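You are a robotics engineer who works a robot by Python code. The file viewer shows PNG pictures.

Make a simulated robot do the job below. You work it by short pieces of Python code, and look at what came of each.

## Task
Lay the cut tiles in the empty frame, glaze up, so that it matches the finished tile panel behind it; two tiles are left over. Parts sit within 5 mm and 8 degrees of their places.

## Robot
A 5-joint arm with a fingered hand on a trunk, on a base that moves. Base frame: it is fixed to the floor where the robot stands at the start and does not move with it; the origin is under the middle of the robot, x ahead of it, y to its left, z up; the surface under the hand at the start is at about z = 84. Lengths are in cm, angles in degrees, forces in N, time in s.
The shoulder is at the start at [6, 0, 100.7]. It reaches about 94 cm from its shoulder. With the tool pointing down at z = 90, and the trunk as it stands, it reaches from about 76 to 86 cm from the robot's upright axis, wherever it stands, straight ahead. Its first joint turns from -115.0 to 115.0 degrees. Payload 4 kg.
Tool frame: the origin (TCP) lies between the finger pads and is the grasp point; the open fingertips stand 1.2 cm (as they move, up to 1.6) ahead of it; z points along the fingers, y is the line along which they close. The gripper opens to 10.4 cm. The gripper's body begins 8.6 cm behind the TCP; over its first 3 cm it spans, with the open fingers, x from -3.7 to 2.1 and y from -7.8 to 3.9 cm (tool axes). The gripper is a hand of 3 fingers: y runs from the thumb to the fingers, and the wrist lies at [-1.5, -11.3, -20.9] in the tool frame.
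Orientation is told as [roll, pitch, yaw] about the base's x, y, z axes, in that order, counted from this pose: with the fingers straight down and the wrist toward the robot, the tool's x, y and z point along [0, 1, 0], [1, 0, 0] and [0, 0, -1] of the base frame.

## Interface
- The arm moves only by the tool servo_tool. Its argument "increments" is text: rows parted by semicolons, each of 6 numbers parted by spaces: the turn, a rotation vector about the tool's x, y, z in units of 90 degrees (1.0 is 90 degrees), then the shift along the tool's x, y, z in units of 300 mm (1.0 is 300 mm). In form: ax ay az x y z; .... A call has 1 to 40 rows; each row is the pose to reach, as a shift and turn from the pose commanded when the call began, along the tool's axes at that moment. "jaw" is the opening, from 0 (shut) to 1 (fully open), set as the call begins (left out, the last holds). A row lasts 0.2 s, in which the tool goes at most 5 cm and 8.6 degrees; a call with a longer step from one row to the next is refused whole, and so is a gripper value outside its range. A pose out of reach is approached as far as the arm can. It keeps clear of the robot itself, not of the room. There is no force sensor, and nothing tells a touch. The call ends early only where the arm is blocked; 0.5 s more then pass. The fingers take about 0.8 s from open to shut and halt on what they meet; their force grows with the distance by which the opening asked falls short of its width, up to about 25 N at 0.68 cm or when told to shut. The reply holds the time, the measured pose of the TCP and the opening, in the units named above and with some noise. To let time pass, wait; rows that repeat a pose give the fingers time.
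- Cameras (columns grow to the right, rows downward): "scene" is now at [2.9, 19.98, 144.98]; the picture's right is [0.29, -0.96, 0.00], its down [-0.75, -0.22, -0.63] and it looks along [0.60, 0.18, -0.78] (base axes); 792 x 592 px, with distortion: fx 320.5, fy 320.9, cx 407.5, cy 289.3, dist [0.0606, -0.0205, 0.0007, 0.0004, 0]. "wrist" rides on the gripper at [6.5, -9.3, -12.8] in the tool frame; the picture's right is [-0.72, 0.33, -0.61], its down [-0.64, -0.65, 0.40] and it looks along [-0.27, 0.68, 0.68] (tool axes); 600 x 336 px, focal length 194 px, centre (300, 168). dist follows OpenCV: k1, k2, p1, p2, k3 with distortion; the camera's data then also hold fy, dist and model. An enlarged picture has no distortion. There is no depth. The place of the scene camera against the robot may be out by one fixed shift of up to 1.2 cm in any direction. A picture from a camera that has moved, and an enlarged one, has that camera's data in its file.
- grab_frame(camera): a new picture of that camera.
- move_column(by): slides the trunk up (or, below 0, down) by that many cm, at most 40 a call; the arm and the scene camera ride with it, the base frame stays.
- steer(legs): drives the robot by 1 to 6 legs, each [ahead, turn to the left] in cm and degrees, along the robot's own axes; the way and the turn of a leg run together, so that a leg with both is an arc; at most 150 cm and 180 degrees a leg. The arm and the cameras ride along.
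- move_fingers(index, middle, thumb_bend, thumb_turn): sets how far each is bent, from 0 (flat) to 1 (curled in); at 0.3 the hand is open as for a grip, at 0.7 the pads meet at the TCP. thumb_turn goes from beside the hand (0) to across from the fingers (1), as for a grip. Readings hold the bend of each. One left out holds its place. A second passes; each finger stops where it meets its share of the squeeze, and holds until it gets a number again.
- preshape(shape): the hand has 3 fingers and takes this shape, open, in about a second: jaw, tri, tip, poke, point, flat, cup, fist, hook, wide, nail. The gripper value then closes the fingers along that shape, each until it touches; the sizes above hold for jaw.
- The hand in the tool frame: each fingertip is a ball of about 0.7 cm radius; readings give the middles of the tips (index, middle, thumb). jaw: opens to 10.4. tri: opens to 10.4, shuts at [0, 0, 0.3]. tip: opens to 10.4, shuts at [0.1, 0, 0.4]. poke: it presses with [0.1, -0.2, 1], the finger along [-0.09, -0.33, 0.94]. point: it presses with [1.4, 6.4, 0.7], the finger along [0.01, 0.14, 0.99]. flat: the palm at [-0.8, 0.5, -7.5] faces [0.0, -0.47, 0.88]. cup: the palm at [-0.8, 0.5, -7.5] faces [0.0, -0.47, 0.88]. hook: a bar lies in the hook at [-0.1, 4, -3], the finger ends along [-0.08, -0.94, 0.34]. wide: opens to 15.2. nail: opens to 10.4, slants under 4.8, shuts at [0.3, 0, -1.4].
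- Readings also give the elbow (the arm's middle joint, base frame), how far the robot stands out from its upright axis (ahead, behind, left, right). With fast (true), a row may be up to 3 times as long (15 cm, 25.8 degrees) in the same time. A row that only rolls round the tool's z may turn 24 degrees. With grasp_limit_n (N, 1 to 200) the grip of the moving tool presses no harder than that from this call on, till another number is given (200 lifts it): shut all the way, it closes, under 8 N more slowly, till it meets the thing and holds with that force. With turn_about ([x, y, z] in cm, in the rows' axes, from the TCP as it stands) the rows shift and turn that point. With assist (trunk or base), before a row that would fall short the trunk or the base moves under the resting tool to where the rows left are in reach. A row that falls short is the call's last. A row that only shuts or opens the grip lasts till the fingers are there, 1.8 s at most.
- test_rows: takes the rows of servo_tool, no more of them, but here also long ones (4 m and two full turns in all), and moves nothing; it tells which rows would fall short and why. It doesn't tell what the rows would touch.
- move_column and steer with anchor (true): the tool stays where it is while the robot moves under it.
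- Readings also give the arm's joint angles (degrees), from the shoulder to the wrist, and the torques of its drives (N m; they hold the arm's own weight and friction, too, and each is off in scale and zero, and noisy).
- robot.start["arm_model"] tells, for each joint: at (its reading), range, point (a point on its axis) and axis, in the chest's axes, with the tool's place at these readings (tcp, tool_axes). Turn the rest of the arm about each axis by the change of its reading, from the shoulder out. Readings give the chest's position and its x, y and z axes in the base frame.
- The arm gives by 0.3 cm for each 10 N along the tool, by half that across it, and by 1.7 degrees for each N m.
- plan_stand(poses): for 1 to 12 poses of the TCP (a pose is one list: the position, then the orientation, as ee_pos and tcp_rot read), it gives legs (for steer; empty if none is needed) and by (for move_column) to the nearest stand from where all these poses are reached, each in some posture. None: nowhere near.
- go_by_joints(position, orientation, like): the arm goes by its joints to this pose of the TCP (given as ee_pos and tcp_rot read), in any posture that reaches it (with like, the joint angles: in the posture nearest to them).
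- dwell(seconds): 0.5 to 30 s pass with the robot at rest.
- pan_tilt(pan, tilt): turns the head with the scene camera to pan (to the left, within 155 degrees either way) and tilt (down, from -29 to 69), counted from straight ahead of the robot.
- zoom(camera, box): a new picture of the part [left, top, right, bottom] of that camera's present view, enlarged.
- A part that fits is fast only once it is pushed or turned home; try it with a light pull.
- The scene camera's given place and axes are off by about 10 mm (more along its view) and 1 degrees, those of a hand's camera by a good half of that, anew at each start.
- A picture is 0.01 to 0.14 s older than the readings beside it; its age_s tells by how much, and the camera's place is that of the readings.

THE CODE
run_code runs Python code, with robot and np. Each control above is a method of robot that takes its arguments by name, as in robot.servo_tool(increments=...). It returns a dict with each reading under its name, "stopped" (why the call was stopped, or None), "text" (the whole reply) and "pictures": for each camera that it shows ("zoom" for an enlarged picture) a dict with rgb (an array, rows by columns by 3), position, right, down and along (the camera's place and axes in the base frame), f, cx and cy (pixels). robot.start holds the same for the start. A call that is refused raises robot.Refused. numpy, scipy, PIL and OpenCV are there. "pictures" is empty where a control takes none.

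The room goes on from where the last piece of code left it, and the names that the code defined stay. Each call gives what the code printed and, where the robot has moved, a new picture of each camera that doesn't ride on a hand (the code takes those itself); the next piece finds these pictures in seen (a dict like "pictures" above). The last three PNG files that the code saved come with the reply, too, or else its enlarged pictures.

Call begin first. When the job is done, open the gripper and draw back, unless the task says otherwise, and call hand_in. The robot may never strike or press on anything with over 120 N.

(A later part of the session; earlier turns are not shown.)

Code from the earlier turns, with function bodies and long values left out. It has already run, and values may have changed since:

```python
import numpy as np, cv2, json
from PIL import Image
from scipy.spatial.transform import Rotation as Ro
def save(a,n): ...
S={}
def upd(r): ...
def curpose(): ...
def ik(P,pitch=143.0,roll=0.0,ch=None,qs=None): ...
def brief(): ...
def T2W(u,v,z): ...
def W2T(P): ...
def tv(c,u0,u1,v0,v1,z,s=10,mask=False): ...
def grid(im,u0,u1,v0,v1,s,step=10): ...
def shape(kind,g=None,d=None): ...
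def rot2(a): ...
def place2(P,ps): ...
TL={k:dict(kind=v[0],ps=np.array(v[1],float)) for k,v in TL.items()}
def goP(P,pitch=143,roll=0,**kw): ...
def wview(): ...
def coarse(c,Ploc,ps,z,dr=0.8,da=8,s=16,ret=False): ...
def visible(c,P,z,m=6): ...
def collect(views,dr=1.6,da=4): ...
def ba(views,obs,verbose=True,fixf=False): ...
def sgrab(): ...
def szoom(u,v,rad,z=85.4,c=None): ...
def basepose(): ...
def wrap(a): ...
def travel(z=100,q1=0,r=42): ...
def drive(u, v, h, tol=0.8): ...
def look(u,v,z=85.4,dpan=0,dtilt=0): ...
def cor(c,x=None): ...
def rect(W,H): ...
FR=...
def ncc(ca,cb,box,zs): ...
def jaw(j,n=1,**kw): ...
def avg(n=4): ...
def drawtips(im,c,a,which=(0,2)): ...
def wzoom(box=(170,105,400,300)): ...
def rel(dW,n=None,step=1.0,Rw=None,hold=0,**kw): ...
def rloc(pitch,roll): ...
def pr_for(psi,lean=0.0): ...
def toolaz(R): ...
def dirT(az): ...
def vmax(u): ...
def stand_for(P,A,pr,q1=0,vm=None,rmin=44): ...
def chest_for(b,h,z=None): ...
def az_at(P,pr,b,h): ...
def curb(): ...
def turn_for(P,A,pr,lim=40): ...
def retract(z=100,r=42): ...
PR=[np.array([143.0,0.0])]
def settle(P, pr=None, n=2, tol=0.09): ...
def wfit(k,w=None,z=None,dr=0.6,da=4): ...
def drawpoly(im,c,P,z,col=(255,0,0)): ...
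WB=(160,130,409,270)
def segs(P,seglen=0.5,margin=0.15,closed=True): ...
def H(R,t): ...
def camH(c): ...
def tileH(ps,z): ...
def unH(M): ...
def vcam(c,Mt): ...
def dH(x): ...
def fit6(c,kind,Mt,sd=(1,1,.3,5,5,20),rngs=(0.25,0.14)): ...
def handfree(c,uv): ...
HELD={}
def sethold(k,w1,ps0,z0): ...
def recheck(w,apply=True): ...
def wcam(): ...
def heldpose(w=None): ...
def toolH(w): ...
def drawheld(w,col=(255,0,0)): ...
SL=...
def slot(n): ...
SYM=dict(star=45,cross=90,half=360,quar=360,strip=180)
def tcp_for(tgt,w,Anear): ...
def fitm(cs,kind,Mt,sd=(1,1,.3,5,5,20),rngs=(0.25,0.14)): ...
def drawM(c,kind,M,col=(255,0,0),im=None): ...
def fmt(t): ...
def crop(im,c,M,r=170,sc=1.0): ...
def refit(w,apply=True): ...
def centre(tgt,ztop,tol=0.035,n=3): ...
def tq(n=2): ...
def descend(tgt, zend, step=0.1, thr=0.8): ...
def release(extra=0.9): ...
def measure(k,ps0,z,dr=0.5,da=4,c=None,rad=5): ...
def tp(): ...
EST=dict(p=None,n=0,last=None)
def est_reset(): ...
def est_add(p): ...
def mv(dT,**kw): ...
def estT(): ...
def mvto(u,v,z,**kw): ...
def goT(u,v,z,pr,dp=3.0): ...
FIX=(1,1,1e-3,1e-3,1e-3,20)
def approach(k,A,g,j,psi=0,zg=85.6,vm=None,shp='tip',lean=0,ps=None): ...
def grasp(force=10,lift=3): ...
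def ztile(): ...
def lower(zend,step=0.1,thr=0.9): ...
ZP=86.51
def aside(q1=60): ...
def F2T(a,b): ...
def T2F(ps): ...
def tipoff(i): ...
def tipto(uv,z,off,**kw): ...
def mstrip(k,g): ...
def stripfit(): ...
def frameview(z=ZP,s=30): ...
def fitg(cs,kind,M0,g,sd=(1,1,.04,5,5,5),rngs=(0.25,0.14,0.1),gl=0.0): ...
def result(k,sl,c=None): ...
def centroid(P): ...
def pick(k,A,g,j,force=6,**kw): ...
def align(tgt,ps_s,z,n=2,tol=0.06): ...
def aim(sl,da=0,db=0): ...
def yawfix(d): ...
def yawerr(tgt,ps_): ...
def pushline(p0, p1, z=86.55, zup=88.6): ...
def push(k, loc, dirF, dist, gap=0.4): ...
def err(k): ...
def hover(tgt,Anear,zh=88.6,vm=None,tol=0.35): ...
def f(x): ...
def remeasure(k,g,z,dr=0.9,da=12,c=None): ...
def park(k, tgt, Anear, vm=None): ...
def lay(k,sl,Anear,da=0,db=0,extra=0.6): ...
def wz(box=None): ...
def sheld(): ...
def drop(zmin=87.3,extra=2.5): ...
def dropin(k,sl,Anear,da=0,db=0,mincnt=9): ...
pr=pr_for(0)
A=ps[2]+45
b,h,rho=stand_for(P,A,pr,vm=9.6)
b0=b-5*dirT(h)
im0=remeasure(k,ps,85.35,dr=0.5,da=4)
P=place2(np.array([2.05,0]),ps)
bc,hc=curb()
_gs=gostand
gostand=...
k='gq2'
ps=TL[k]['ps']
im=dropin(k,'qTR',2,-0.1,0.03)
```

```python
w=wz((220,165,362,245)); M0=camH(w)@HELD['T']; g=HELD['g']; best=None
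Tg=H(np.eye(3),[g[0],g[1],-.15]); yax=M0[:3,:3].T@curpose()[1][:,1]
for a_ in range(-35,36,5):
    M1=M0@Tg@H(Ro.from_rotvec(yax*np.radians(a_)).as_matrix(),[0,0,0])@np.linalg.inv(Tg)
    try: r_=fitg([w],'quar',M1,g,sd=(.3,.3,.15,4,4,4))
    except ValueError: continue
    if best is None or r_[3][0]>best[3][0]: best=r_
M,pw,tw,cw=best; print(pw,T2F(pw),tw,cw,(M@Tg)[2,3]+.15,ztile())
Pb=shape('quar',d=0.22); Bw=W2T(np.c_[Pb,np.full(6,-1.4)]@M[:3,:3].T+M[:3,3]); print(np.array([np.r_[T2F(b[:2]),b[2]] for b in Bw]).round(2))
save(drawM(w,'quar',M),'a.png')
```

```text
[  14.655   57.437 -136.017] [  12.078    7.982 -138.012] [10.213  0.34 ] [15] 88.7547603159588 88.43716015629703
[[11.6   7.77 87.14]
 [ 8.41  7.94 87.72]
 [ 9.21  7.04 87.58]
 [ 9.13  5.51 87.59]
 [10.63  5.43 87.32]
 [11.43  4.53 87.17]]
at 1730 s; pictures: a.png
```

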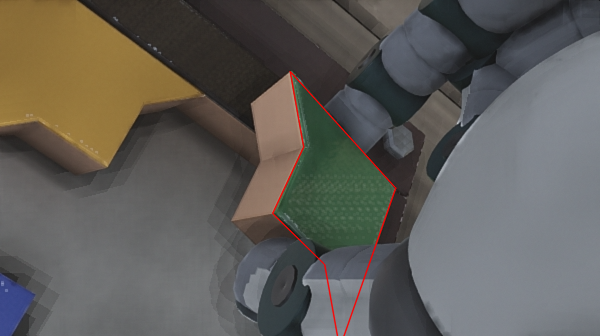

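```python
HELD['T']=np.linalg.inv(camH(w))@M
yawfix(2.0); mv([0.05,0,88.1-ztile()],step=0.3)
drop(); aside(45); look(*FR[:2])
im=result('gq2','qTR')
TL['bs1']['slot']='starL'; TL['bs2']['slot']='starR'
def survey(draw=True):
    look(*FR[:2]); c=sgrab(); cs=[cor(szoom(*F2T(a,0),11,z=86.5,c=c)) for a in (-6,6)]
    s_=30; u0,u1,v0,v1=FR[0]-15,FR[0]+15,FR[1]-12.5,FR[1]+12.5
    im=tv(cs[0],u0,u1,v0,v1,ZP,s_); im[:,450:]=tv(cs[1],u0,u1,v0,v1,ZP,s_)[:,450:]
    for k,t in TL.items():
        if not t.get('slot'): continue
        cc=cs[0] if SL[t['slot']][0]<0 else cs[1]
        M,x,cnt=fitm([cc],t['kind'],tileH(t['ps'],ZP),sd=FIX,rngs=(0.3,0.18,0.1)); t['ps']=unH(M)[0]
        M6,x6,c6=fitm([cc],t['kind'],M,sd=(1,1,1e-3,8,8,20),rngs=(0.1,))
        tg=slot(t['slot']); sym=SYM[t['kind']]; P=shape(t['kind']); ce=centroid(P)
        t['err']=np.r_[rot2(-FR[2])@(place2(ce,t['ps'])-place2(ce,tg)),(t['ps'][2]-tg[2]+sym/2)%sym-sym/2]
        print('%s %-5s'%(k,t['slot']),t['err'].round(2),'%d/%d'%(cnt[0],len(segs(P))),'tilt',x6[3:5].round(1))
        if draw:
            Q=place2(P,t['ps']); cv2.polylines(im,[np.round(np.stack([(Q[:,0]-u0)*s_-.5,(v1-Q[:,1])*s_-.5],1)*16).astype(np.int32)],True,(255,0,0),1,cv2.LINE_AA,4)
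    return im
save(survey(),'a.png')
```

```text
lower [(88.02, -0.3, 0.1, 0.02), (87.93, -0.4, 0.1, 0.02), (87.81, -0.4, 0.1, 0.03), (87.72, -0.3, 0.1, 0.01), (87.61, 0.6, 0.9, 0.15)] True
gq2 error [-0.47 -0.1 ] -1.1 edges 1.0 0.013 tilt [-0.8  0.7]
bs1 starL [0.04 0.02 1.91] 16/48 tilt [1.1 0.7]
bs2 starR [-0.03 -0.09  0.07] 48/48 tilt [ 0.2 -0.1]
yh1 hTR   [-0.14  0.15  0.68] 39/39 tilt [0.1 0.6]
yh2 hBL   [-0.12  0.1  -0.86] 39/39 tilt [-0.3  0.5]
gh1 hBR   [-0.05  0.24  2.86] 39/39 tilt [0.3 0.7]
gh2 hTL   [-0.23  0.07  0.83] 39/39 tilt [0.4 0.8]
bh1 hR    [-0.06  0.04  0.65] 39/39 tilt [-0.3 -0.1]
bh2 hL    [ 0.08  0.03 -0.64] 39/39 tilt [-0.2  0. ]
yq1 qTL   [-0.08  0.26  0.11] 26/26 tilt [-0.2 -0.1]
yq2 qBR   [ 0.05 -0.12  2.85] 26/26 tilt [0.3 0.4]
gq1 qBL   [-0.08 -0.25  0.  ] 26/26 tilt [-0.3  0.2]
gq2 qTR   [-0.49 -0.06 -1.12] 26/26 tilt [-0.6  0.7]
at 1749 s; pictures: scene, a.png
```

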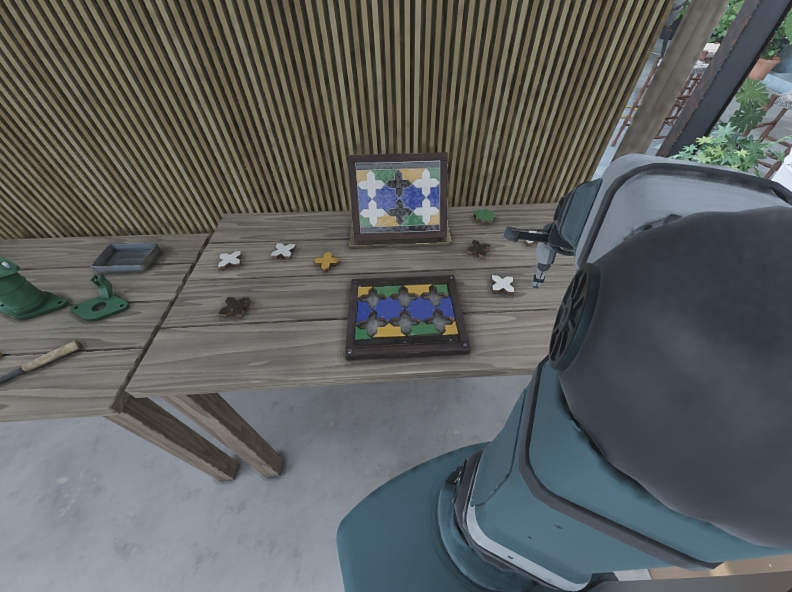

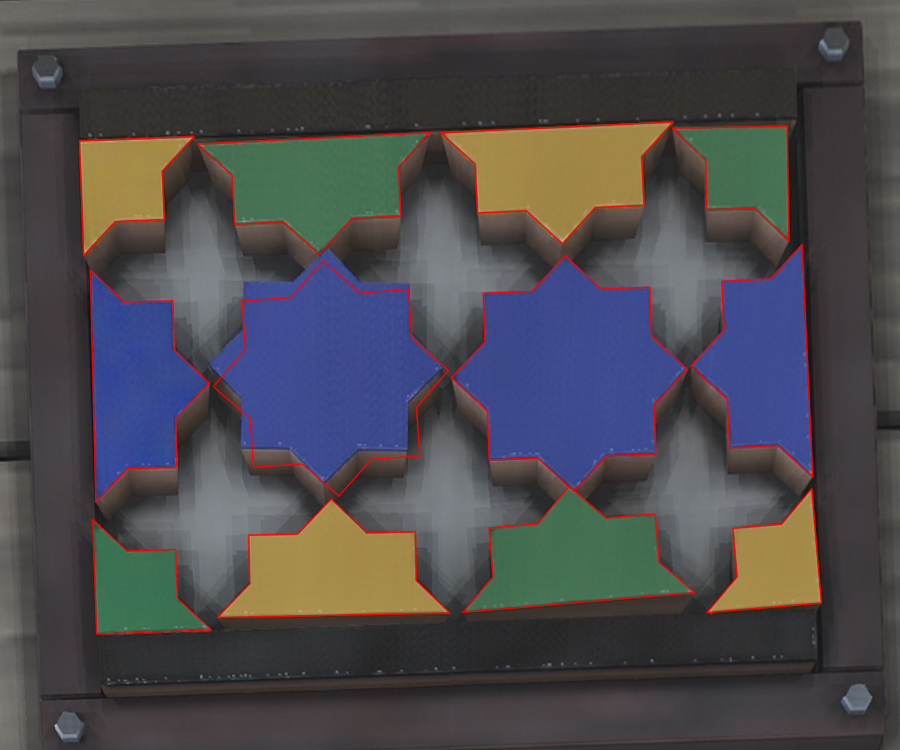

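```python
remeasure('bs1',TL['bs1']['ps']+[-0.15,0.4,-4],ZP,dr=0.5,da=6)
TIP=np.array([0.22,0.1,0.33])
def pushline(p0,p1,z=86.55,zup=88.6):
    p0=np.array(p0); p1=np.array(p1)
    if estT()[2]>92 or np.linalg.norm(estT()[:2]-p0)>12 or np.linalg.norm(EST['p']-np.array(S['ee_pos']))>0.5:
        if curpose()[0][2]<90: rel([0,0,91-curpose()[0][2]],step=1.5)
        goT(*p0,92,PR[0]); mvto(*p0,90,step=1.5)
    off=W2T(curpose()[1]@TIP)[:2]
    mvto(*(p0-off),zup,step=1.5); off=W2T(curpose()[1]@TIP)[:2]; mvto(*(p0-off),z+1.4,step=0.7); t0=tq(1)
    for zz in (z+0.9,z+0.45,z):
        mvto(*(p0-off),zz,step=0.5); d=tq(1)-t0
        if d[1]>1.6 and d[2]>0.7: mv([0,0,2]); raise Exception('finger landed on something at %.2f %s'%(zz,d))
    t0=tq(1); mvto(*(p1-off),z,step=0.12); d=tq(1)-t0
    e=(p0-p1)/np.linalg.norm(p0-p1); mv(np.r_[e*0.35,0],step=0.2); mvto(*estT()[:2],zup,step=0.8)
    print('pushed',round(np.linalg.norm(p1-p0),2),'dtq',d.round(1))
RB=0.69; NX=2.828-0.08+RB; NY=1.55
upd(robot.preshape(shape='poke')); PR[0]=pr_for(0)
e=err('bs1'); print(e,T2F(TL['bs1']['ps']))
ang=(T2F(TL['bs1']['ps'])[2]+22.5)%45-22.5; TL['bs1']['ps'][2]=FR[2]+ang
dv=-np.radians(ang)/0.31; v1=(e[1]+dv)/2; v2=(e[1]-dv)/2; print(ang,v1,v2)
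push('gq2',rot2(135)@[-NX,-NY-0.05],(1,0),0.52)
push('gq2',rot2(135)@[-NY,-NX],(0,1),0.15)
push('gh1',(NX,-1.9),(0,-1),0.42)
push('yh2',(NX,1.7),(0,-1),0.2)
p0=TL['bs1']['ps'].copy()
push('bs1',(-1.65,NX),(0,-1),1.5*v1)
TL['bs1']['ps']=p0+np.r_[rot2(FR[2])@[0,-v1],np.degrees(0.31*v1)]
if v2>0.05: push('bs1',(1.65,NX),(0,-1),1.5*v2)
TL['bs1']['ps']=slot('starL')+np.r_[e[0],0,0]
push('gh2',(1.7,-NX),(1,0),0.22)
push('yh1',(1.7,-NX),(1,0),0.13)
mv([0,0,6],step=2); aside(45)
save(survey(),'a.png')
```

```text
bs1 at [-1.29 49.33 -0.96] frame [-4.14  0.44 -2.95] edges 1.0 0.007 tilt [ 0.3 -0. ]
[-0.129  0.436] [-4.141  0.436 -2.953]
-2.9530064154959916 0.30106566887718916 0.13480862119034803
pushed 0.92 dtq [-0.1 -0.  -0.1 -0.  -0. ]
pushed 0.55 dtq [ 0.2 -0.6 -0.3 -0.1 -0. ]
pushed 0.82 dtq [-0.1  0.3  0.2  0.  -0. ]
pushed 0.6 dtq [ 0.2  0.9  0.3  0.  -0. ]
pushed 0.85 dtq [-0.   0.9  0.2  0.   0. ]
pushed 0.6 dtq [-0.1  0.5  0.1  0.1  0. ]
pushed 0.62 dtq [ 0.2  0.3 -0.1  0.  -0. ]
pushed 0.53 dtq [ 0.  -0.1 -0.  -0.   0. ]
bs1 starL [-0.06 -0.09 -0.02] 48/48 tilt [ 0.3 -0. ]
bs2 starR [-0.03 -0.09  0.07] 48/48 tilt [ 0.2 -0.1]
yh1 hTR   [-0.14  0.15  0.64] 39/39 tilt [0.2 0.7]
yh2 hBL   [-0.12 -0.07  0.17] 39/39 tilt [-0.1  0.5]
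gh1 hBR   [-0.06 -0.08 -0.24] 39/39 tilt [0.3 0.8]
gh2 hTL   [-0.12  0.07  1.18] 39/39 tilt [0.2 0.8]
bh1 hR    [-0.06  0.04  0.64] 39/39 tilt [-0.3 -0.1]
bh2 hL    [ 0.08  0.03 -0.65] 39/39 tilt [-0.2  0. ]
yq1 qTL   [-0.08  0.26  0.11] 26/26 tilt [-0.2 -0.1]
yq2 qBR   [ 0.05 -0.12  2.85] 26/26 tilt [0.3 0.4]
gq1 qBL   [-0.08 -0.24  0.01] 26/26 tilt [-0.3  0.3]
gq2 qTR   [ 0.09  0.26 -0.03] 26/26 tilt [-0.7  0.7]
at 1844 s; pictures: scene, a.png
```

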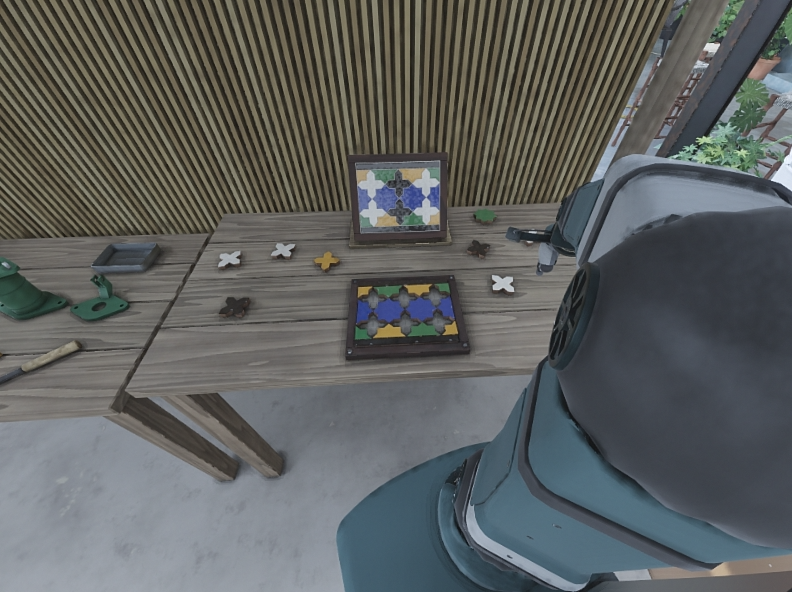

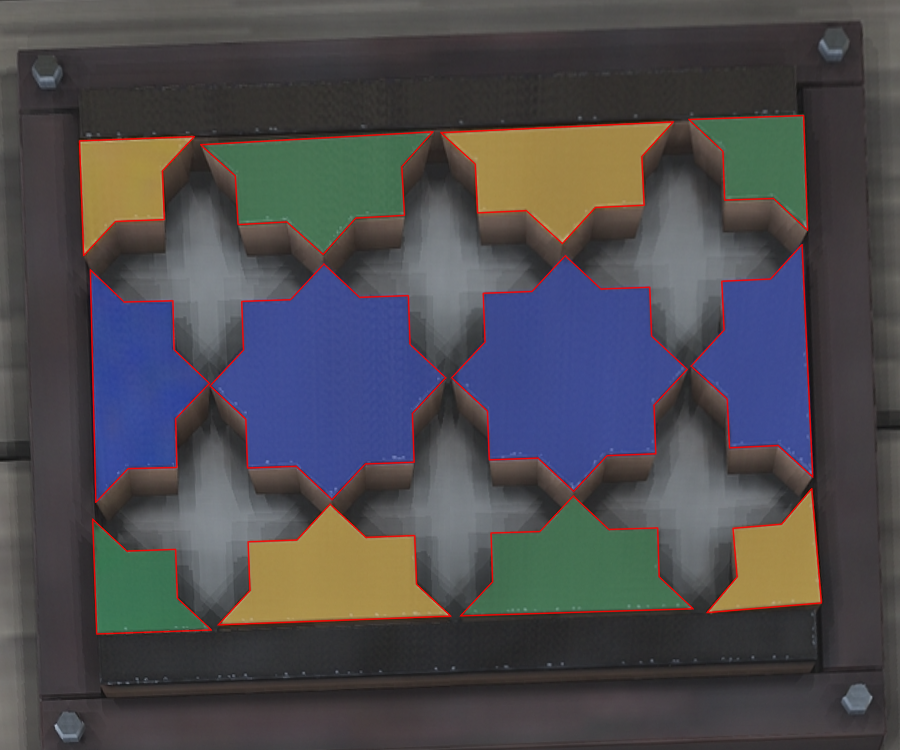

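```python
def sdist(Q,P):
    A=P; B=np.roll(P,-1,0); e=B-A; t=np.clip(((Q[:,None]-A)*e).sum(-1)/(e*e).sum(-1),0,1)
    d=np.linalg.norm(Q[:,None]-(A+t[...,None]*e),axis=-1).min(1)
    x,y=Q[:,0,None],Q[:,1,None]
    with np.errstate(divide='ignore',invalid='ignore'):
        ins=(((A[:,1]>y)!=(B[:,1]>y))&(x<(B[:,0]-A[:,0])*(y-A[:,1])/(B[:,1]-A[:,1])+A[:,0])).sum(1)%2==1
    return np.where(ins,-d,d)
from scipy.optimize import minimize
def hole(sl):
    tg=slot(sl); nb=[place2(shape(t['kind']),t['ps']) for k,t in TL.items() if t.get('slot') and t['kind']!='cross' and np.linalg.norm(t['ps'][:2]-tg[:2])<7]
    C=shape('cross'); Cs=np.concatenate([C+(np.roll(C,-1,0)-C)*t for t in (0.02,0.5,0.98)])
    def cl(x): Q=place2(Cs,tg+x*[1,1,15]); return np.min([sdist(Q,P) for P in nb],0)
    r=minimize(lambda x: np.log(np.exp(-cl(x)/0.03).sum()),np.zeros(3),method='Nelder-Mead',options=dict(initial_simplex=np.vstack([np.zeros(3),0.05*np.eye(3)]),xatol=0.003))
    print(sl,len(nb),(r.x*[1,1,15]).round(2),'clearance',cl(r.x).min().round(2)); return tg+r.x*[1,1,15]
for sl in ['cTL','cTM','cTR','cBL','cBM','cBR']: hole(sl)
k='kc1'; ps=TL[k]['ps']
im=pick(k,wrap(ps[2]-45),(0,0),0.52,force=5,zg=85.72); save(im,'a.png')
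tgt=hole('cTM'); ps_s,ps_w,im,cnt=hover(tgt,-43,zh=88.5); print(tgt); save(im,'b.png')
```

```text
cTL 4 [-0.02  0.05  0.78] clearance -0.0
cTM 4 [-0.09  0.02  0.83] clearance 0.1
cTR 4 [-0.08  0.12  0.34] clearance 0.08
cBL 4 [-0.05 -0.05 -0.78] clearance 0.02
cBM 4 [-0.06 -0.09 -0.14] clearance 0.09
cBR 4 [-0.   -0.07  0.45] clearance 0.09
stand [-41.5  -1.3] 4.1 az err -0.01
wrist sees [ 0.01 -0.03  0.03] [34] tool az -0.08
closed gap 3.37 z 85.72 moved [-0.04 -0.13  0.09] [28] tips [-0.03, 2.3, 0.41] [0.0, -2.62, 0.29]
refit [-0.02  0.   -0.77] [30] free [ 0.12  0.04 -0.15  0.4  -0.27  0.06] [30]
gap 3.28
cTM 4 [-0.09  0.02  0.83] clearance 0.1
to [ 2.77 53.13] -41.7 tilt [0.4 0.2] [29]
stand [-41.5  -1.4] -25.1 az err -0.02
held z 88.46: wrist [ 2.64 53.08  3.63] 88.51 [0.1 0.1] [26] scene [ 2.65 53.04  3.6 ] [31]
[ 2.632 53.068  2.824]
at 1887 s; pictures: scene, a.png, b.png
```

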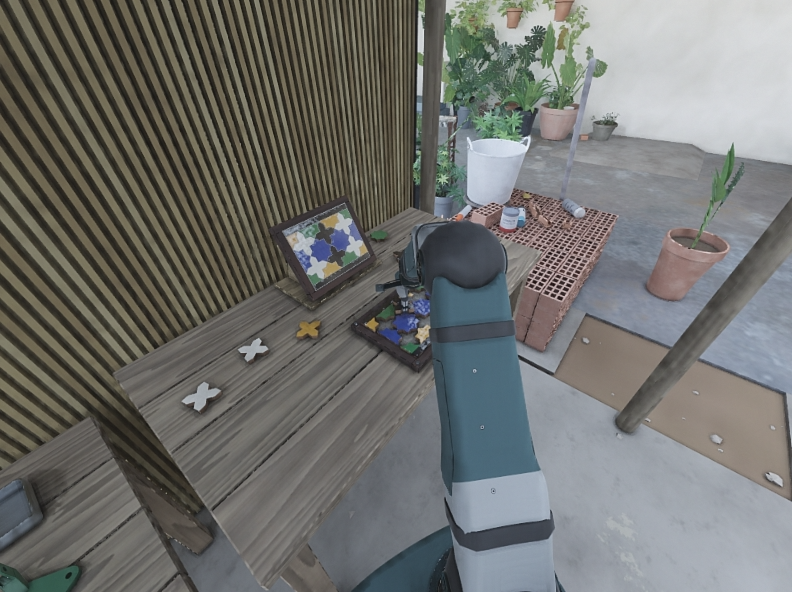

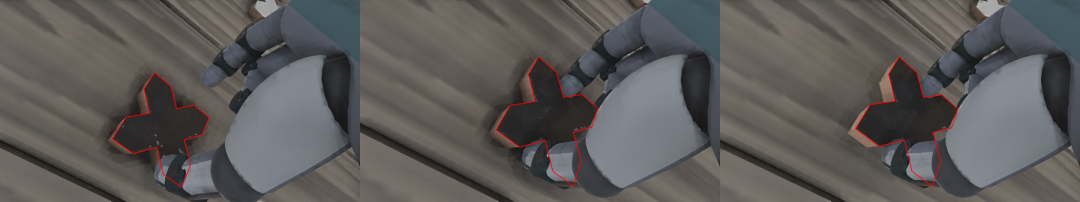

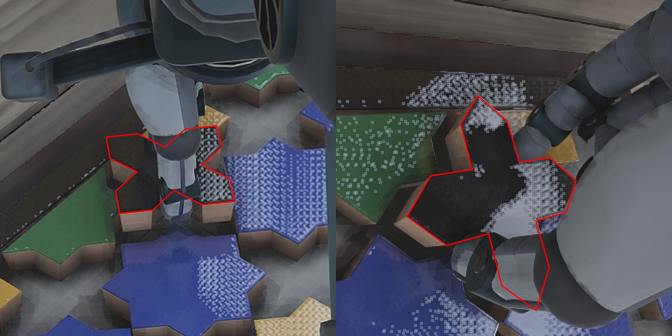

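```python
def insert(k,sl,tgt,ps_s):
    ye=yawerr(tgt,ps_s)
    if abs(ye)>0.7: print('yaw fix',round(ye,1)); yawfix(ye); ps_s,_,im,_=sheld()
    ps_s,im=align(tgt,ps_s,88.1)
    hit=lower(87.25,step=0.1,thr=0.5)
    if hit and ztile()>87.68:
        save(np.hstack([im,cor(wzoom(WB))['rgb']]),'b.png'); mv([0,0,0.5]); raise Exception('early touch')
    if hit: mv([0,0,0.22])
    w0=cor(wzoom(WB)); release(1.3); w1=cor(wzoom(WB))
    mv([0,0,3],step=0.8); mv([0,0,6],step=2); aside(45); look(*FR[:2])
    return np.hstack([w0['rgb'][:,150:486],w1['rgb'][:,150:486],result(k,sl)])
save(insert('kc1','cTM',tgt,ps_s),'b.png')
```

```text
yaw fix -0.8
held z 88.42: wrist [ 2.63 53.11  2.8 ] 88.48 [ 0.6 -0.4] [25] scene [ 2.63 53.11  2.97] [32]
held z 88.08: wrist [ 2.6  53.08  2.7 ] 88.14 [ 0.5 -0.6] [26] scene [ 2.61 53.11  2.72] [29]
lower [(87.97, 0.0, 0.1, -0.01), (87.88, 0.1, -0.2, 0.0), (87.8, -0.1, 0.0, 0.02), (87.7, 0.1, -0.1, 0.02), (87.59, 0.0, -0.0, -0.02), (87.49, 0.8, 0.7, 0.12)] True
kc1 error [-0.15  0.24] 1.2 edges 0.92 0.048 tilt [ 0.1 -2.9]
at 1907 s; pictures: scene, b.png
```

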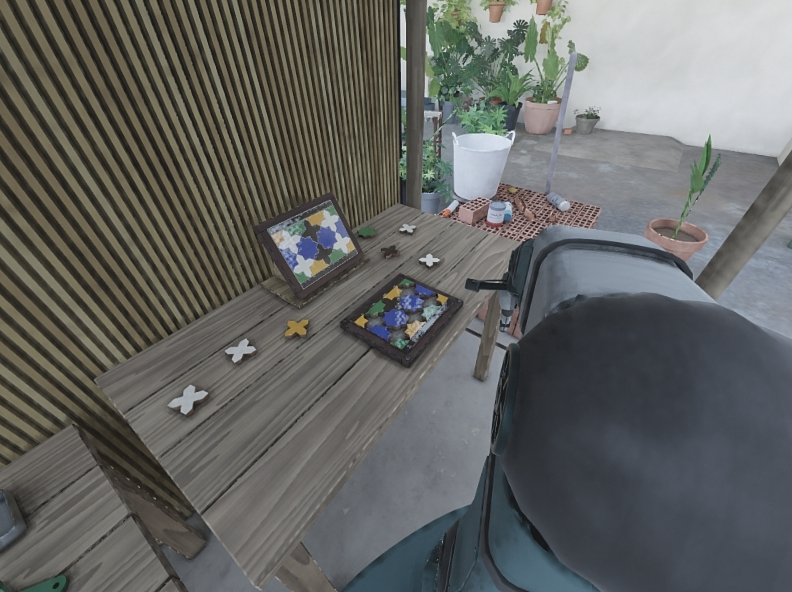

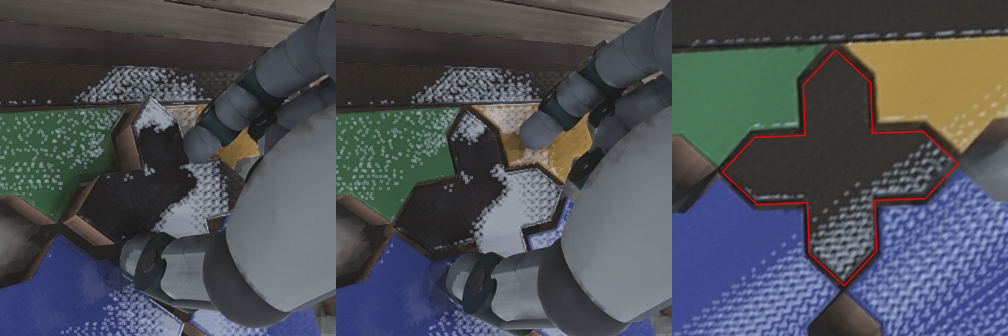

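```python
TL['kc1']['ps']=tgt.copy()
def survey(draw=True,verbose=True,only=None):
    look(*FR[:2]); c=sgrab(); cs=[cor(szoom(*F2T(a,0),11,z=86.5,c=c)) for a in (-6,6)]
    s_=30; u0,u1,v0,v1=FR[0]-15,FR[0]+15,FR[1]-12.5,FR[1]+12.5
    im=tv(cs[0],u0,u1,v0,v1,ZP,s_); im[:,450:]=tv(cs[1],u0,u1,v0,v1,ZP,s_)[:,450:]; out=[]
    for k,t in TL.items():
        if not t.get('slot'): continue
        cc=cs[0] if SL[t['slot']][0]<0 else cs[1]
        M,x,cnt=fitm([cc],t['kind'],tileH(t['ps'],ZP),sd=FIX,rngs=(0.2,0.12,0.08)); t['ps']=unH(M)[0]
        tg=slot(t['slot']); sym=SYM[t['kind']]; P=shape(t['kind']); ce=centroid(P)
        t['err']=np.r_[rot2(-FR[2])@(place2(ce,t['ps'])-place2(ce,tg)),(t['ps'][2]-tg[2]+sym/2)%sym-sym/2]
        out.append('%s(%.2f %.2f %.1f %d%%)'%(t['slot'],*t['err'],100*cnt[0]/len(segs(P))))
        if draw:
            Q=place2(P,t['ps']); cv2.polylines(im,[np.round(np.stack([(Q[:,0]-u0)*s_-.5,(v1-Q[:,1])*s_-.5],1)*16).astype(np.int32)],True,(255,0,0),1,cv2.LINE_AA,4)
    if verbose: print(' '.join(out))
    SV[:]=cs
    return im
SV=[]
def cross(k,sl,Anear=-43):
    ps=TL[k]['ps']; A=(ps[2]-45+45)%90-45
    tgt=hole(sl)
    im=pick(k,A,(0,0),0.52,force=5,zg=85.72); save(im,'a.png')
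    ps_s,ps_w,im,cnt=hover(tgt,Anear,zh=88.5)
    if cnt<18: save(im,'b.png'); raise Exception('tile shifted?')
    im=insert(k,sl,tgt,ps_s); TL[k]['ps']=tgt.copy(); save(im,'b.png')
survey()
cross('kc2','cBM'); save(survey(),'c.png')
```

```text
cTM(-0.16 0.25 1.3 54%) starL(-0.07 -0.09 -0.0 100%) starR(-0.04 -0.11 -0.0 97%) hTR(0.02 0.23 0.4 100%) hBL(-0.12 -0.07 0.2 100%) hBR(-0.05 -0.10 -0.2 97%) hTL(-0.14 0.08 1.6 100%) hR(-0.09 0.02 0.6 100%) hL(0.10 0.02 -0.7 100%) qTL(-0.07 0.25 0.1 100%) qBR(0.04 -0.14 3.0 96%) qBL(-0.07 -0.26 0.2 100%) qTR(0.08 0.24 -0.1 92%)
cBM 4 [-0.06 -0.09 -0.22] clearance 0.08
stand [-14.6   0.6] -29.8 az err 0.04
wrist sees [ 0.03  0.04 -0.07] [31] tool az -0.14
closed gap 3.49 z 85.73 moved [-0.01  0.07  0.13] [26] tips [-0.05, 2.26, 0.4] [0.04, -2.63, 0.31]
refit [ 0.01 -0.02  0.37] [30] free [-0.03 -0.01 -0.01  0.86 -1.23 -0.08] [31]
gap 3.47
to [ 3.   44.97] -43.7 tilt [-0.7 -1.2] [33]
stand [-38.9  -1.8] -39.0 az err -0.02
held z 88.50: wrist [ 2.9  44.97  1.03] 88.41 [ 0.4 -2.2] [25] scene [ 2.91 44.98  1.32] [34]
held z 88.10: wrist [ 2.99 44.93  0.72] 88.02 [ 0.6 -1.7] [24] scene [ 2.96 44.9   1.57] [32]
lower [(88.0, -0.0, 0.1, -0.01), (87.91, 0.1, 0.0, 0.0), (87.81, -0.2, 0.1, 0.02), (87.72, 0.1, 0.2, 0.02), (87.63, -0.0, -0.0, 0.0), (87.53, -0.2, 0.2, 0.02), (87.43, 2.3, 2.0, 0.31)] True
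kc2 error [0.1  0.02] -0.9 edges 1.0 0.028 tilt [0.6 0.1]
cTM(-0.16 0.26 1.4 60%) cBM(0.02 -0.01 -1.4 68%) starL(-0.07 -0.09 0.0 100%) starR(-0.02 -0.09 -0.0 100%) hTR(0.01 0.23 0.4 97%) hBL(-0.12 -0.08 0.2 100%) hBR(-0.04 -0.10 -0.3 100%) hTL(-0.14 0.07 1.5 100%) hR(-0.09 0.02 0.6 100%) hL(0.09 0.01 -0.7 100%) qTL(-0.08 0.24 0.1 100%) qBR(0.04 -0.14 3.0 100%) qBL(-0.07 -0.27 0.2 100%) qTR(0.08 0.25 -0.1 80%)
at 1986 s; pictures: scene, a.png, b.png, c.png
```

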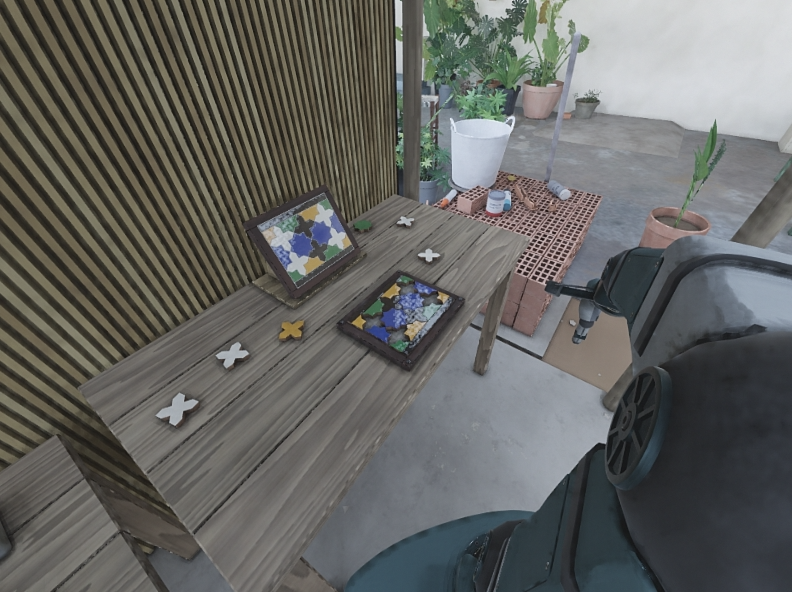

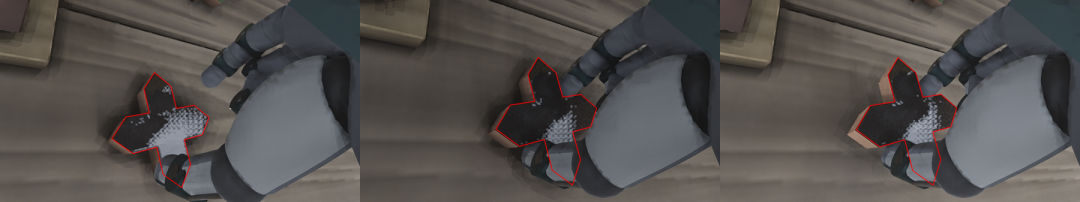

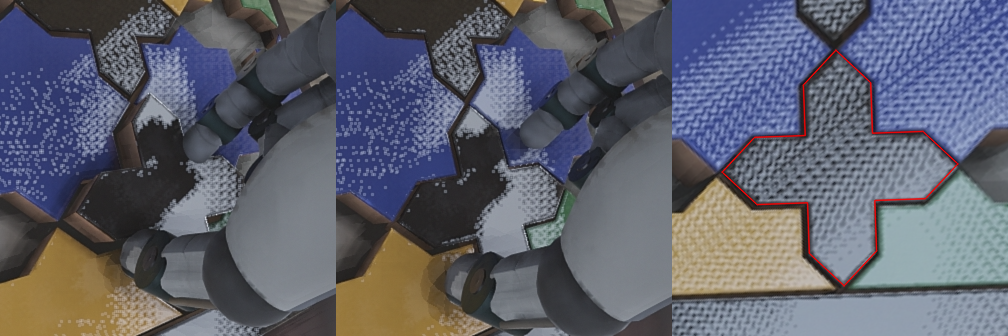

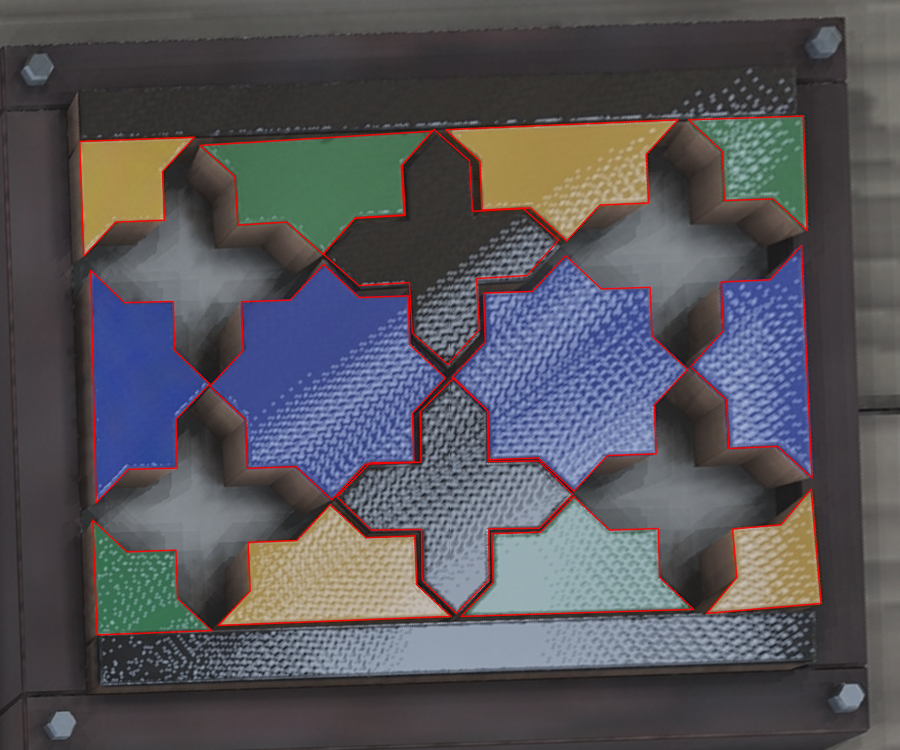

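```python
cross('wc2','cTL'); survey(); imA=np.array(Image.open('b.png'))
cross('wc1','cBL'); imB=np.array(Image.open('b.png')); save(np.vstack([imA,imB]),'b.png'); save(survey(draw=False),'c.png')
```

```text
cTL 4 [-0.03  0.04  0.94] clearance -0.01
stand [-38.9  -1.8] -3.8 az err -0.0
wrist sees [ 0.02  0.02 -0.26] [37] tool az 0.08
closed gap 3.37 z 85.72 moved [-0.16 -0.1   0.41] [28] tips [0.07, 2.29, 0.4] [-0.04, -2.52, 0.37]
refit [-0.01  0.    0.05] [28] free [ 0.1   0.03 -0.15  0.8  -0.32  0.08] [31]
gap 3.37
to [-5.12 52.85] -42.7 tilt [0.5 0. ] [31]
stand [-52.6  -1.1] -42.4 az err 0.11
held z 88.48: wrist [-5.3  52.85  2.09] 88.63 [ 0.1 -1. ] [28] scene [-5.21 52.84  1.92] [35]
yaw fix 1.0
held z 88.51: wrist [-5.29 52.84  3.02] 88.66 [-0.4 -0.5] [29] scene [-5.23 52.81  2.91] [36]
held z 88.09: wrist [-5.35 52.82  2.88] 88.24 [-0.4 -0.4] [29] scene [-5.27 52.73  2.82] [37]
held z 88.09: wrist [-5.31 52.84  4.57] 88.23 [-0.7  0.1] [29] scene [-5.25 52.76  4.52] [35]
lower [(87.97, -0.3, 0.2, -0.03), (87.87, -0.4, -0.0, -0.03), (87.77, -0.4, -0.1, 0.03), (87.65, -0.4, 0.1, 0.02), (87.55, 0.2, 0.3, 0.02), (87.45, 2.3, 1.9, 0.32)] True
wc2 error [-0.04 -0.  ] 0.6 edges 1.0 0.004 tilt [-0.1 -0. ]
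cTL(-0.05 0.01 0.7 100%) cTM(-0.03 0.24 2.9 64%) cBM(0.04 0.04 0.0 62%) starL(-0.04 -0.07 -0.1 81%) starR(-0.04 -0.10 0.0 89%) hTR(0.01 0.23 0.3 100%) hBL(-0.11 -0.07 0.2 100%) hBR(-0.04 -0.11 -0.3 97%) hTL(-0.30 0.11 0.6 76%) hR(-0.09 0.02 0.6 76%) hL(0.09 0.01 -0.0 92%) qTL(-0.07 0.25 0.0 100%) qBR(0.04 -0.15 3.0 100%) qBL(-0.07 -0.25 0.1 100%) qTR(0.09 0.25 0.1 80%)
cBL 4 [-0.03 -0.05 -0.66] clearance 0.02
stand [-28.  -1.] 13.6 az err 0.19
wrist sees [-0.05  0.11 -0.18] [38] tool az 0.09
closed gap 3.4 z 85.72 moved [-0.16 -0.11  0.03] [30] tips [0.01, 2.27, 0.44] [0.05, -2.59, 0.29]
refit [-0.03  0.05 -0.13] [30] free [ 0.05  0.01 -0.1   0.98 -0.72 -0.02] [29]
gap 3.23
to [-4.87 44.74] -43.4 tilt [ 0.1 -0.4] [30]
stand [-46.3  -1.1] -42.1 az err -0.25
held z 88.43: wrist [-4.92 44.76  0.96] 88.50 [-1.1 -0.8] [28] scene [-4.91 44.67  1.05] [36]
held z 88.10: wrist [-5.03 44.73  1.11] 88.16 [-1.1 -0.8] [28] scene [-5.   44.67  1.12] [36]
lower [(88.0, -0.0, 0.0, 0.03), (87.9, -0.1, -0.0, 0.01), (87.8, -0.1, 0.1, 0.0), (87.71, -0.1, 0.0, 0.03), (87.62, 0.3, 0.3, -0.05), (87.53, 1.5, 1.4, 0.26)] True
wc1 error [-0.02 -0.08] -0.1 edges 1.0 0.004 tilt [ 0. -0.]
cBL(-0.03 -0.08 -0.1 100%) cTL(-0.05 -0.00 0.6 100%) cTM(-0.03 0.23 3.1 47%) cBM(-0.04 0.06 -0.5 66%) starL(-0.00 -0.06 -0.3 100%) starR(-0.01 -0.10 -0.0 93%) hTR(0.02 0.23 0.3 97%) hBL(0.06 -0.08 -1.6 100%) hBR(-0.02 -0.11 -0.4 100%) hTL(-0.31 0.10 0.6 69%) hR(-0.08 0.02 0.6 94%) hL(0.01 -0.03 -1.3 100%) qTL(-0.07 0.24 0.0 100%) qBR(0.05 -0.15 2.9 100%) qBL(-0.06 -0.27 0.2 100%) qTR(0.09 0.25 0.5 92%)
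at 2116 s; pictures: scene, a.png, b.png, c.png
```

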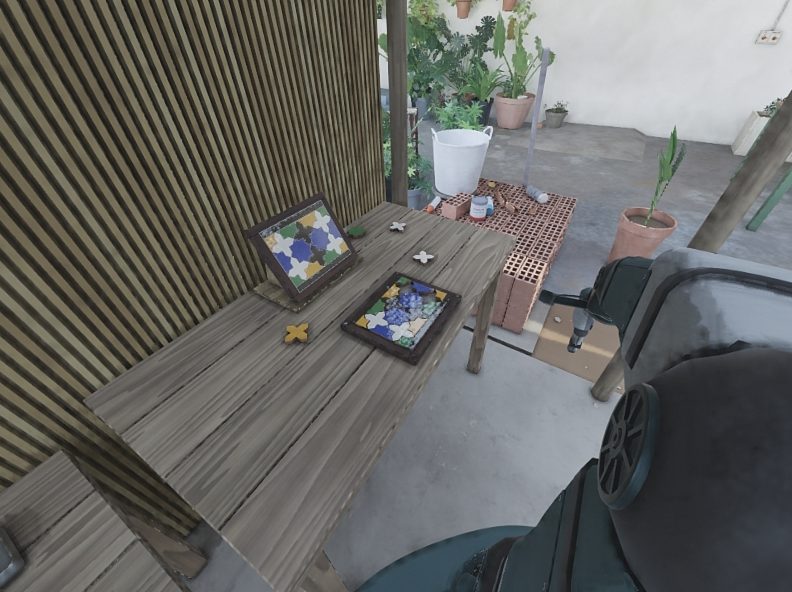

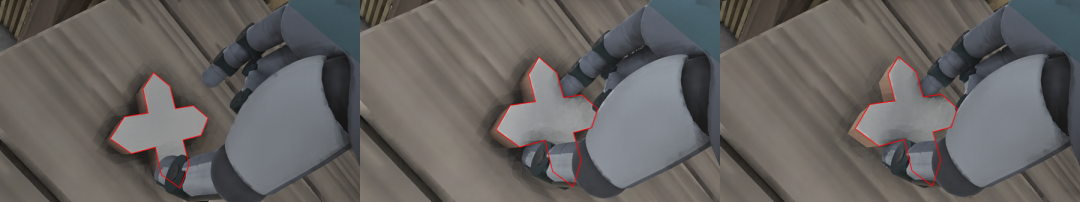

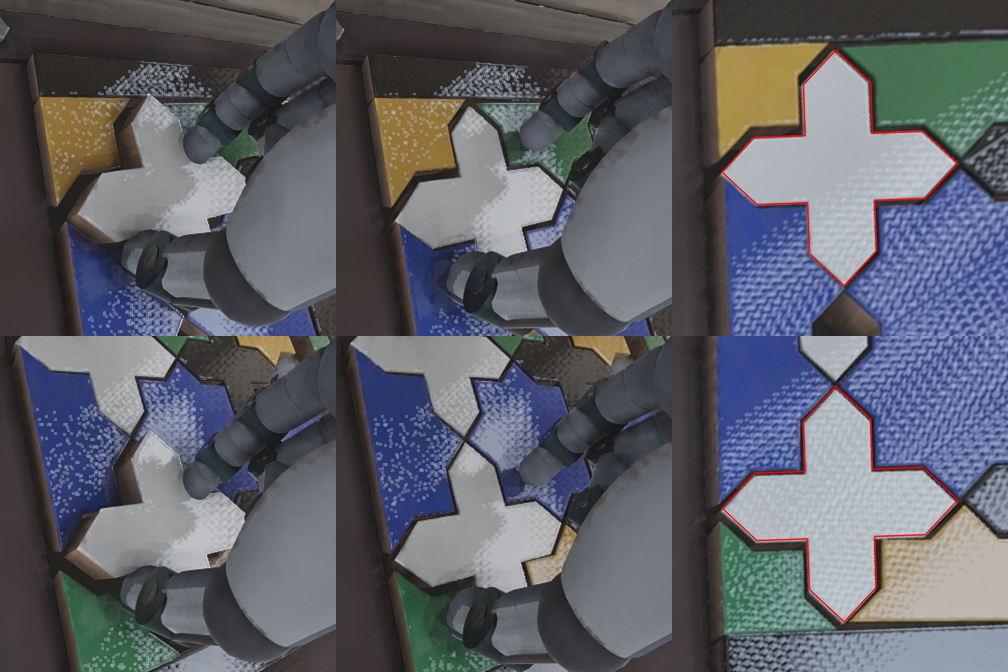

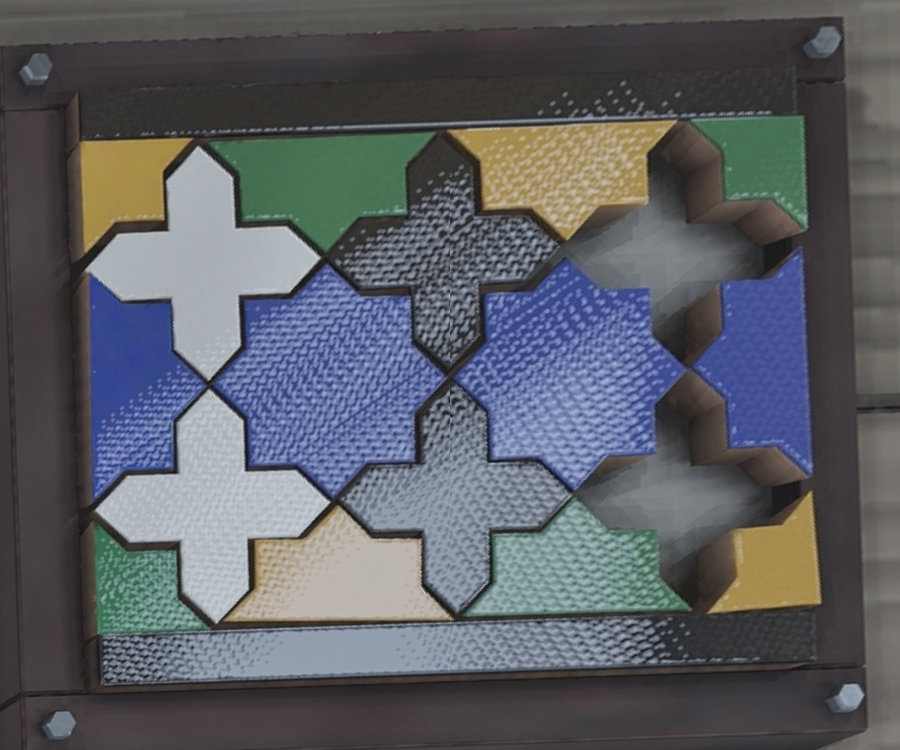

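```python
cross('wc3','cBR'); survey(); imA=np.array(Image.open('b.png'))
k='wc4'; ps=TL[k]['ps']; print(stand_for(ps,ps[2]-45,pr_for(22)))
im=pick(k,ps[2]-45,(0,0),0.52,force=5,zg=85.6,psi=22); save(im,'a.png'); save(imA,'b.png')
im=park(k,[31,56,ps[2]-28],-10); save(im,'c.png')
```

```text
cBR 4 [-0.   -0.1   0.47] clearance 0.08
stand [22.4  1.1] -0.7 az err 0.01
wrist sees [ 0.14  0.25 -0.04] [35] tool az -0.13
closed gap 3.41 z 85.74 moved [-0.16 -0.03  0.21] [29] tips [-0.01, 2.18, 0.44] [-0.03, -2.55, 0.29]
refit [ 0.01 -0.01 -0.68] [28] free [-0.02 -0.    0.02  0.82 -0.51  0.16] [29]
gap 3.32
to [11.07 45.3 ] -42.1 tilt [-0.  -0.9] [29]
stand [-28.6  -0.8] -42.7 az err 0.04
held z 88.48: wrist [11.02 45.13  1.5 ] 88.40 [0.7 1.8] [15] scene [11.28 45.14  1.03] [12]
Traceback (most recent call last):
  File "code81", line 2, in <module>
    cross('wc3','cBR'); survey(); imA=np.array(Image.open('b.png'))
    ~~~~~^^^^^^^^^^^^^
  File "code79", line 25, in cross
    if cnt<18: save(im,'b.png'); raise Exception('tile shifted?')
                                 ^^^^^^^^^^^^^^^^^^^^^^^^^^^^^^^^
Exception: tile shifted?
at 2169 s; pictures: scene, a.png, b.png
```

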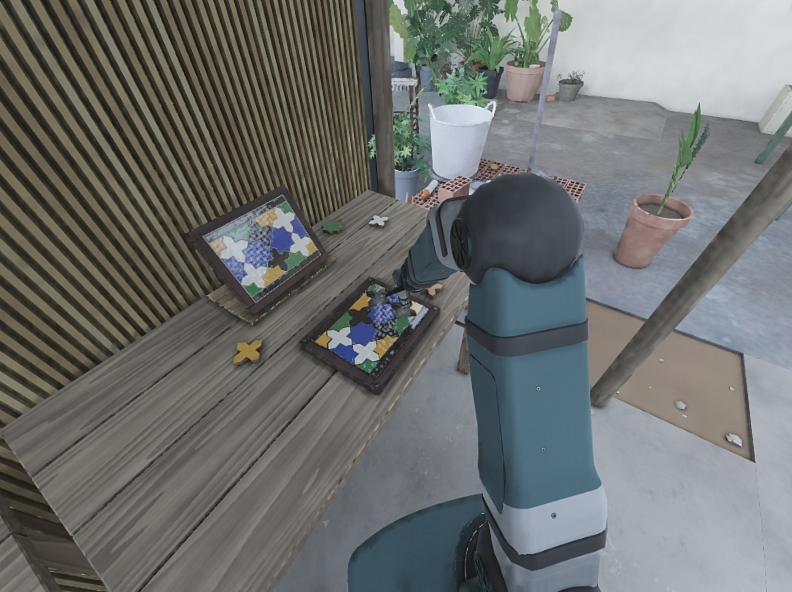

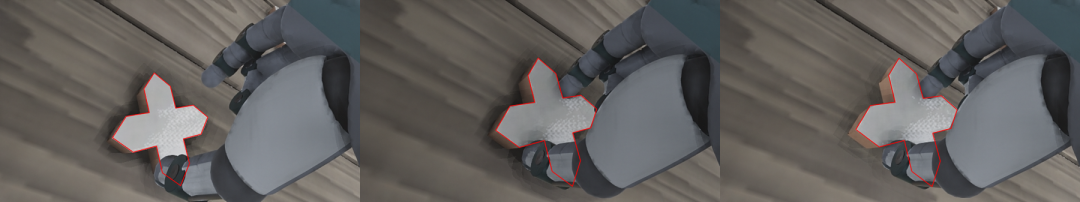

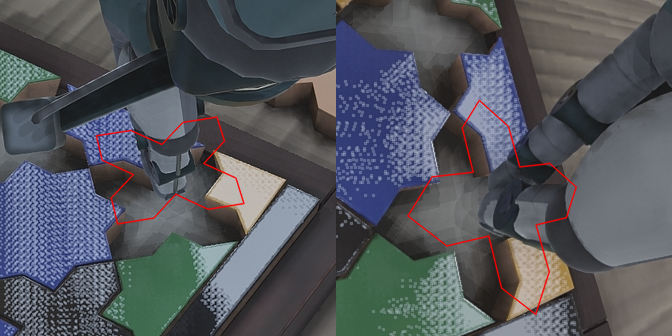

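```python
print(S['finger_gap'])
mv([0,0,7],step=1.5); upd(robot.preshape(shape='tip')); aside(55); look(22,48)
c=sgrab(); s=cor(szoom(24,48,11,c=c)); save(s['rgb'],'a.png')
save(grid(tv(s,12,38,34,60,85.35,30),12,38,34,60,30,2),'b.png')
survey(); 
```

```text
0.0
cBL(-0.03 -0.08 -0.1 100%) cTL(-0.06 0.00 0.6 100%) cTM(-0.02 0.23 2.9 54%) cBM(-0.05 0.03 -0.3 72%) starL(-0.01 -0.06 -0.4 100%) starR(-0.02 -0.10 0.1 97%) hTR(0.02 0.23 0.4 97%) hBL(0.05 -0.08 -1.7 100%) hBR(-0.04 -0.10 -0.3 100%) hTL(-0.24 0.10 0.5 82%) hR(-0.08 0.02 0.6 100%) hL(0.01 -0.02 -1.3 97%) qTL(-0.07 0.24 0.2 100%) qBR(0.05 -0.14 2.9 100%) qBL(-0.07 -0.26 0.1 100%) qTR(0.08 0.24 -0.3 96%)
at 2181 s; pictures: scene, a.png, b.png
```

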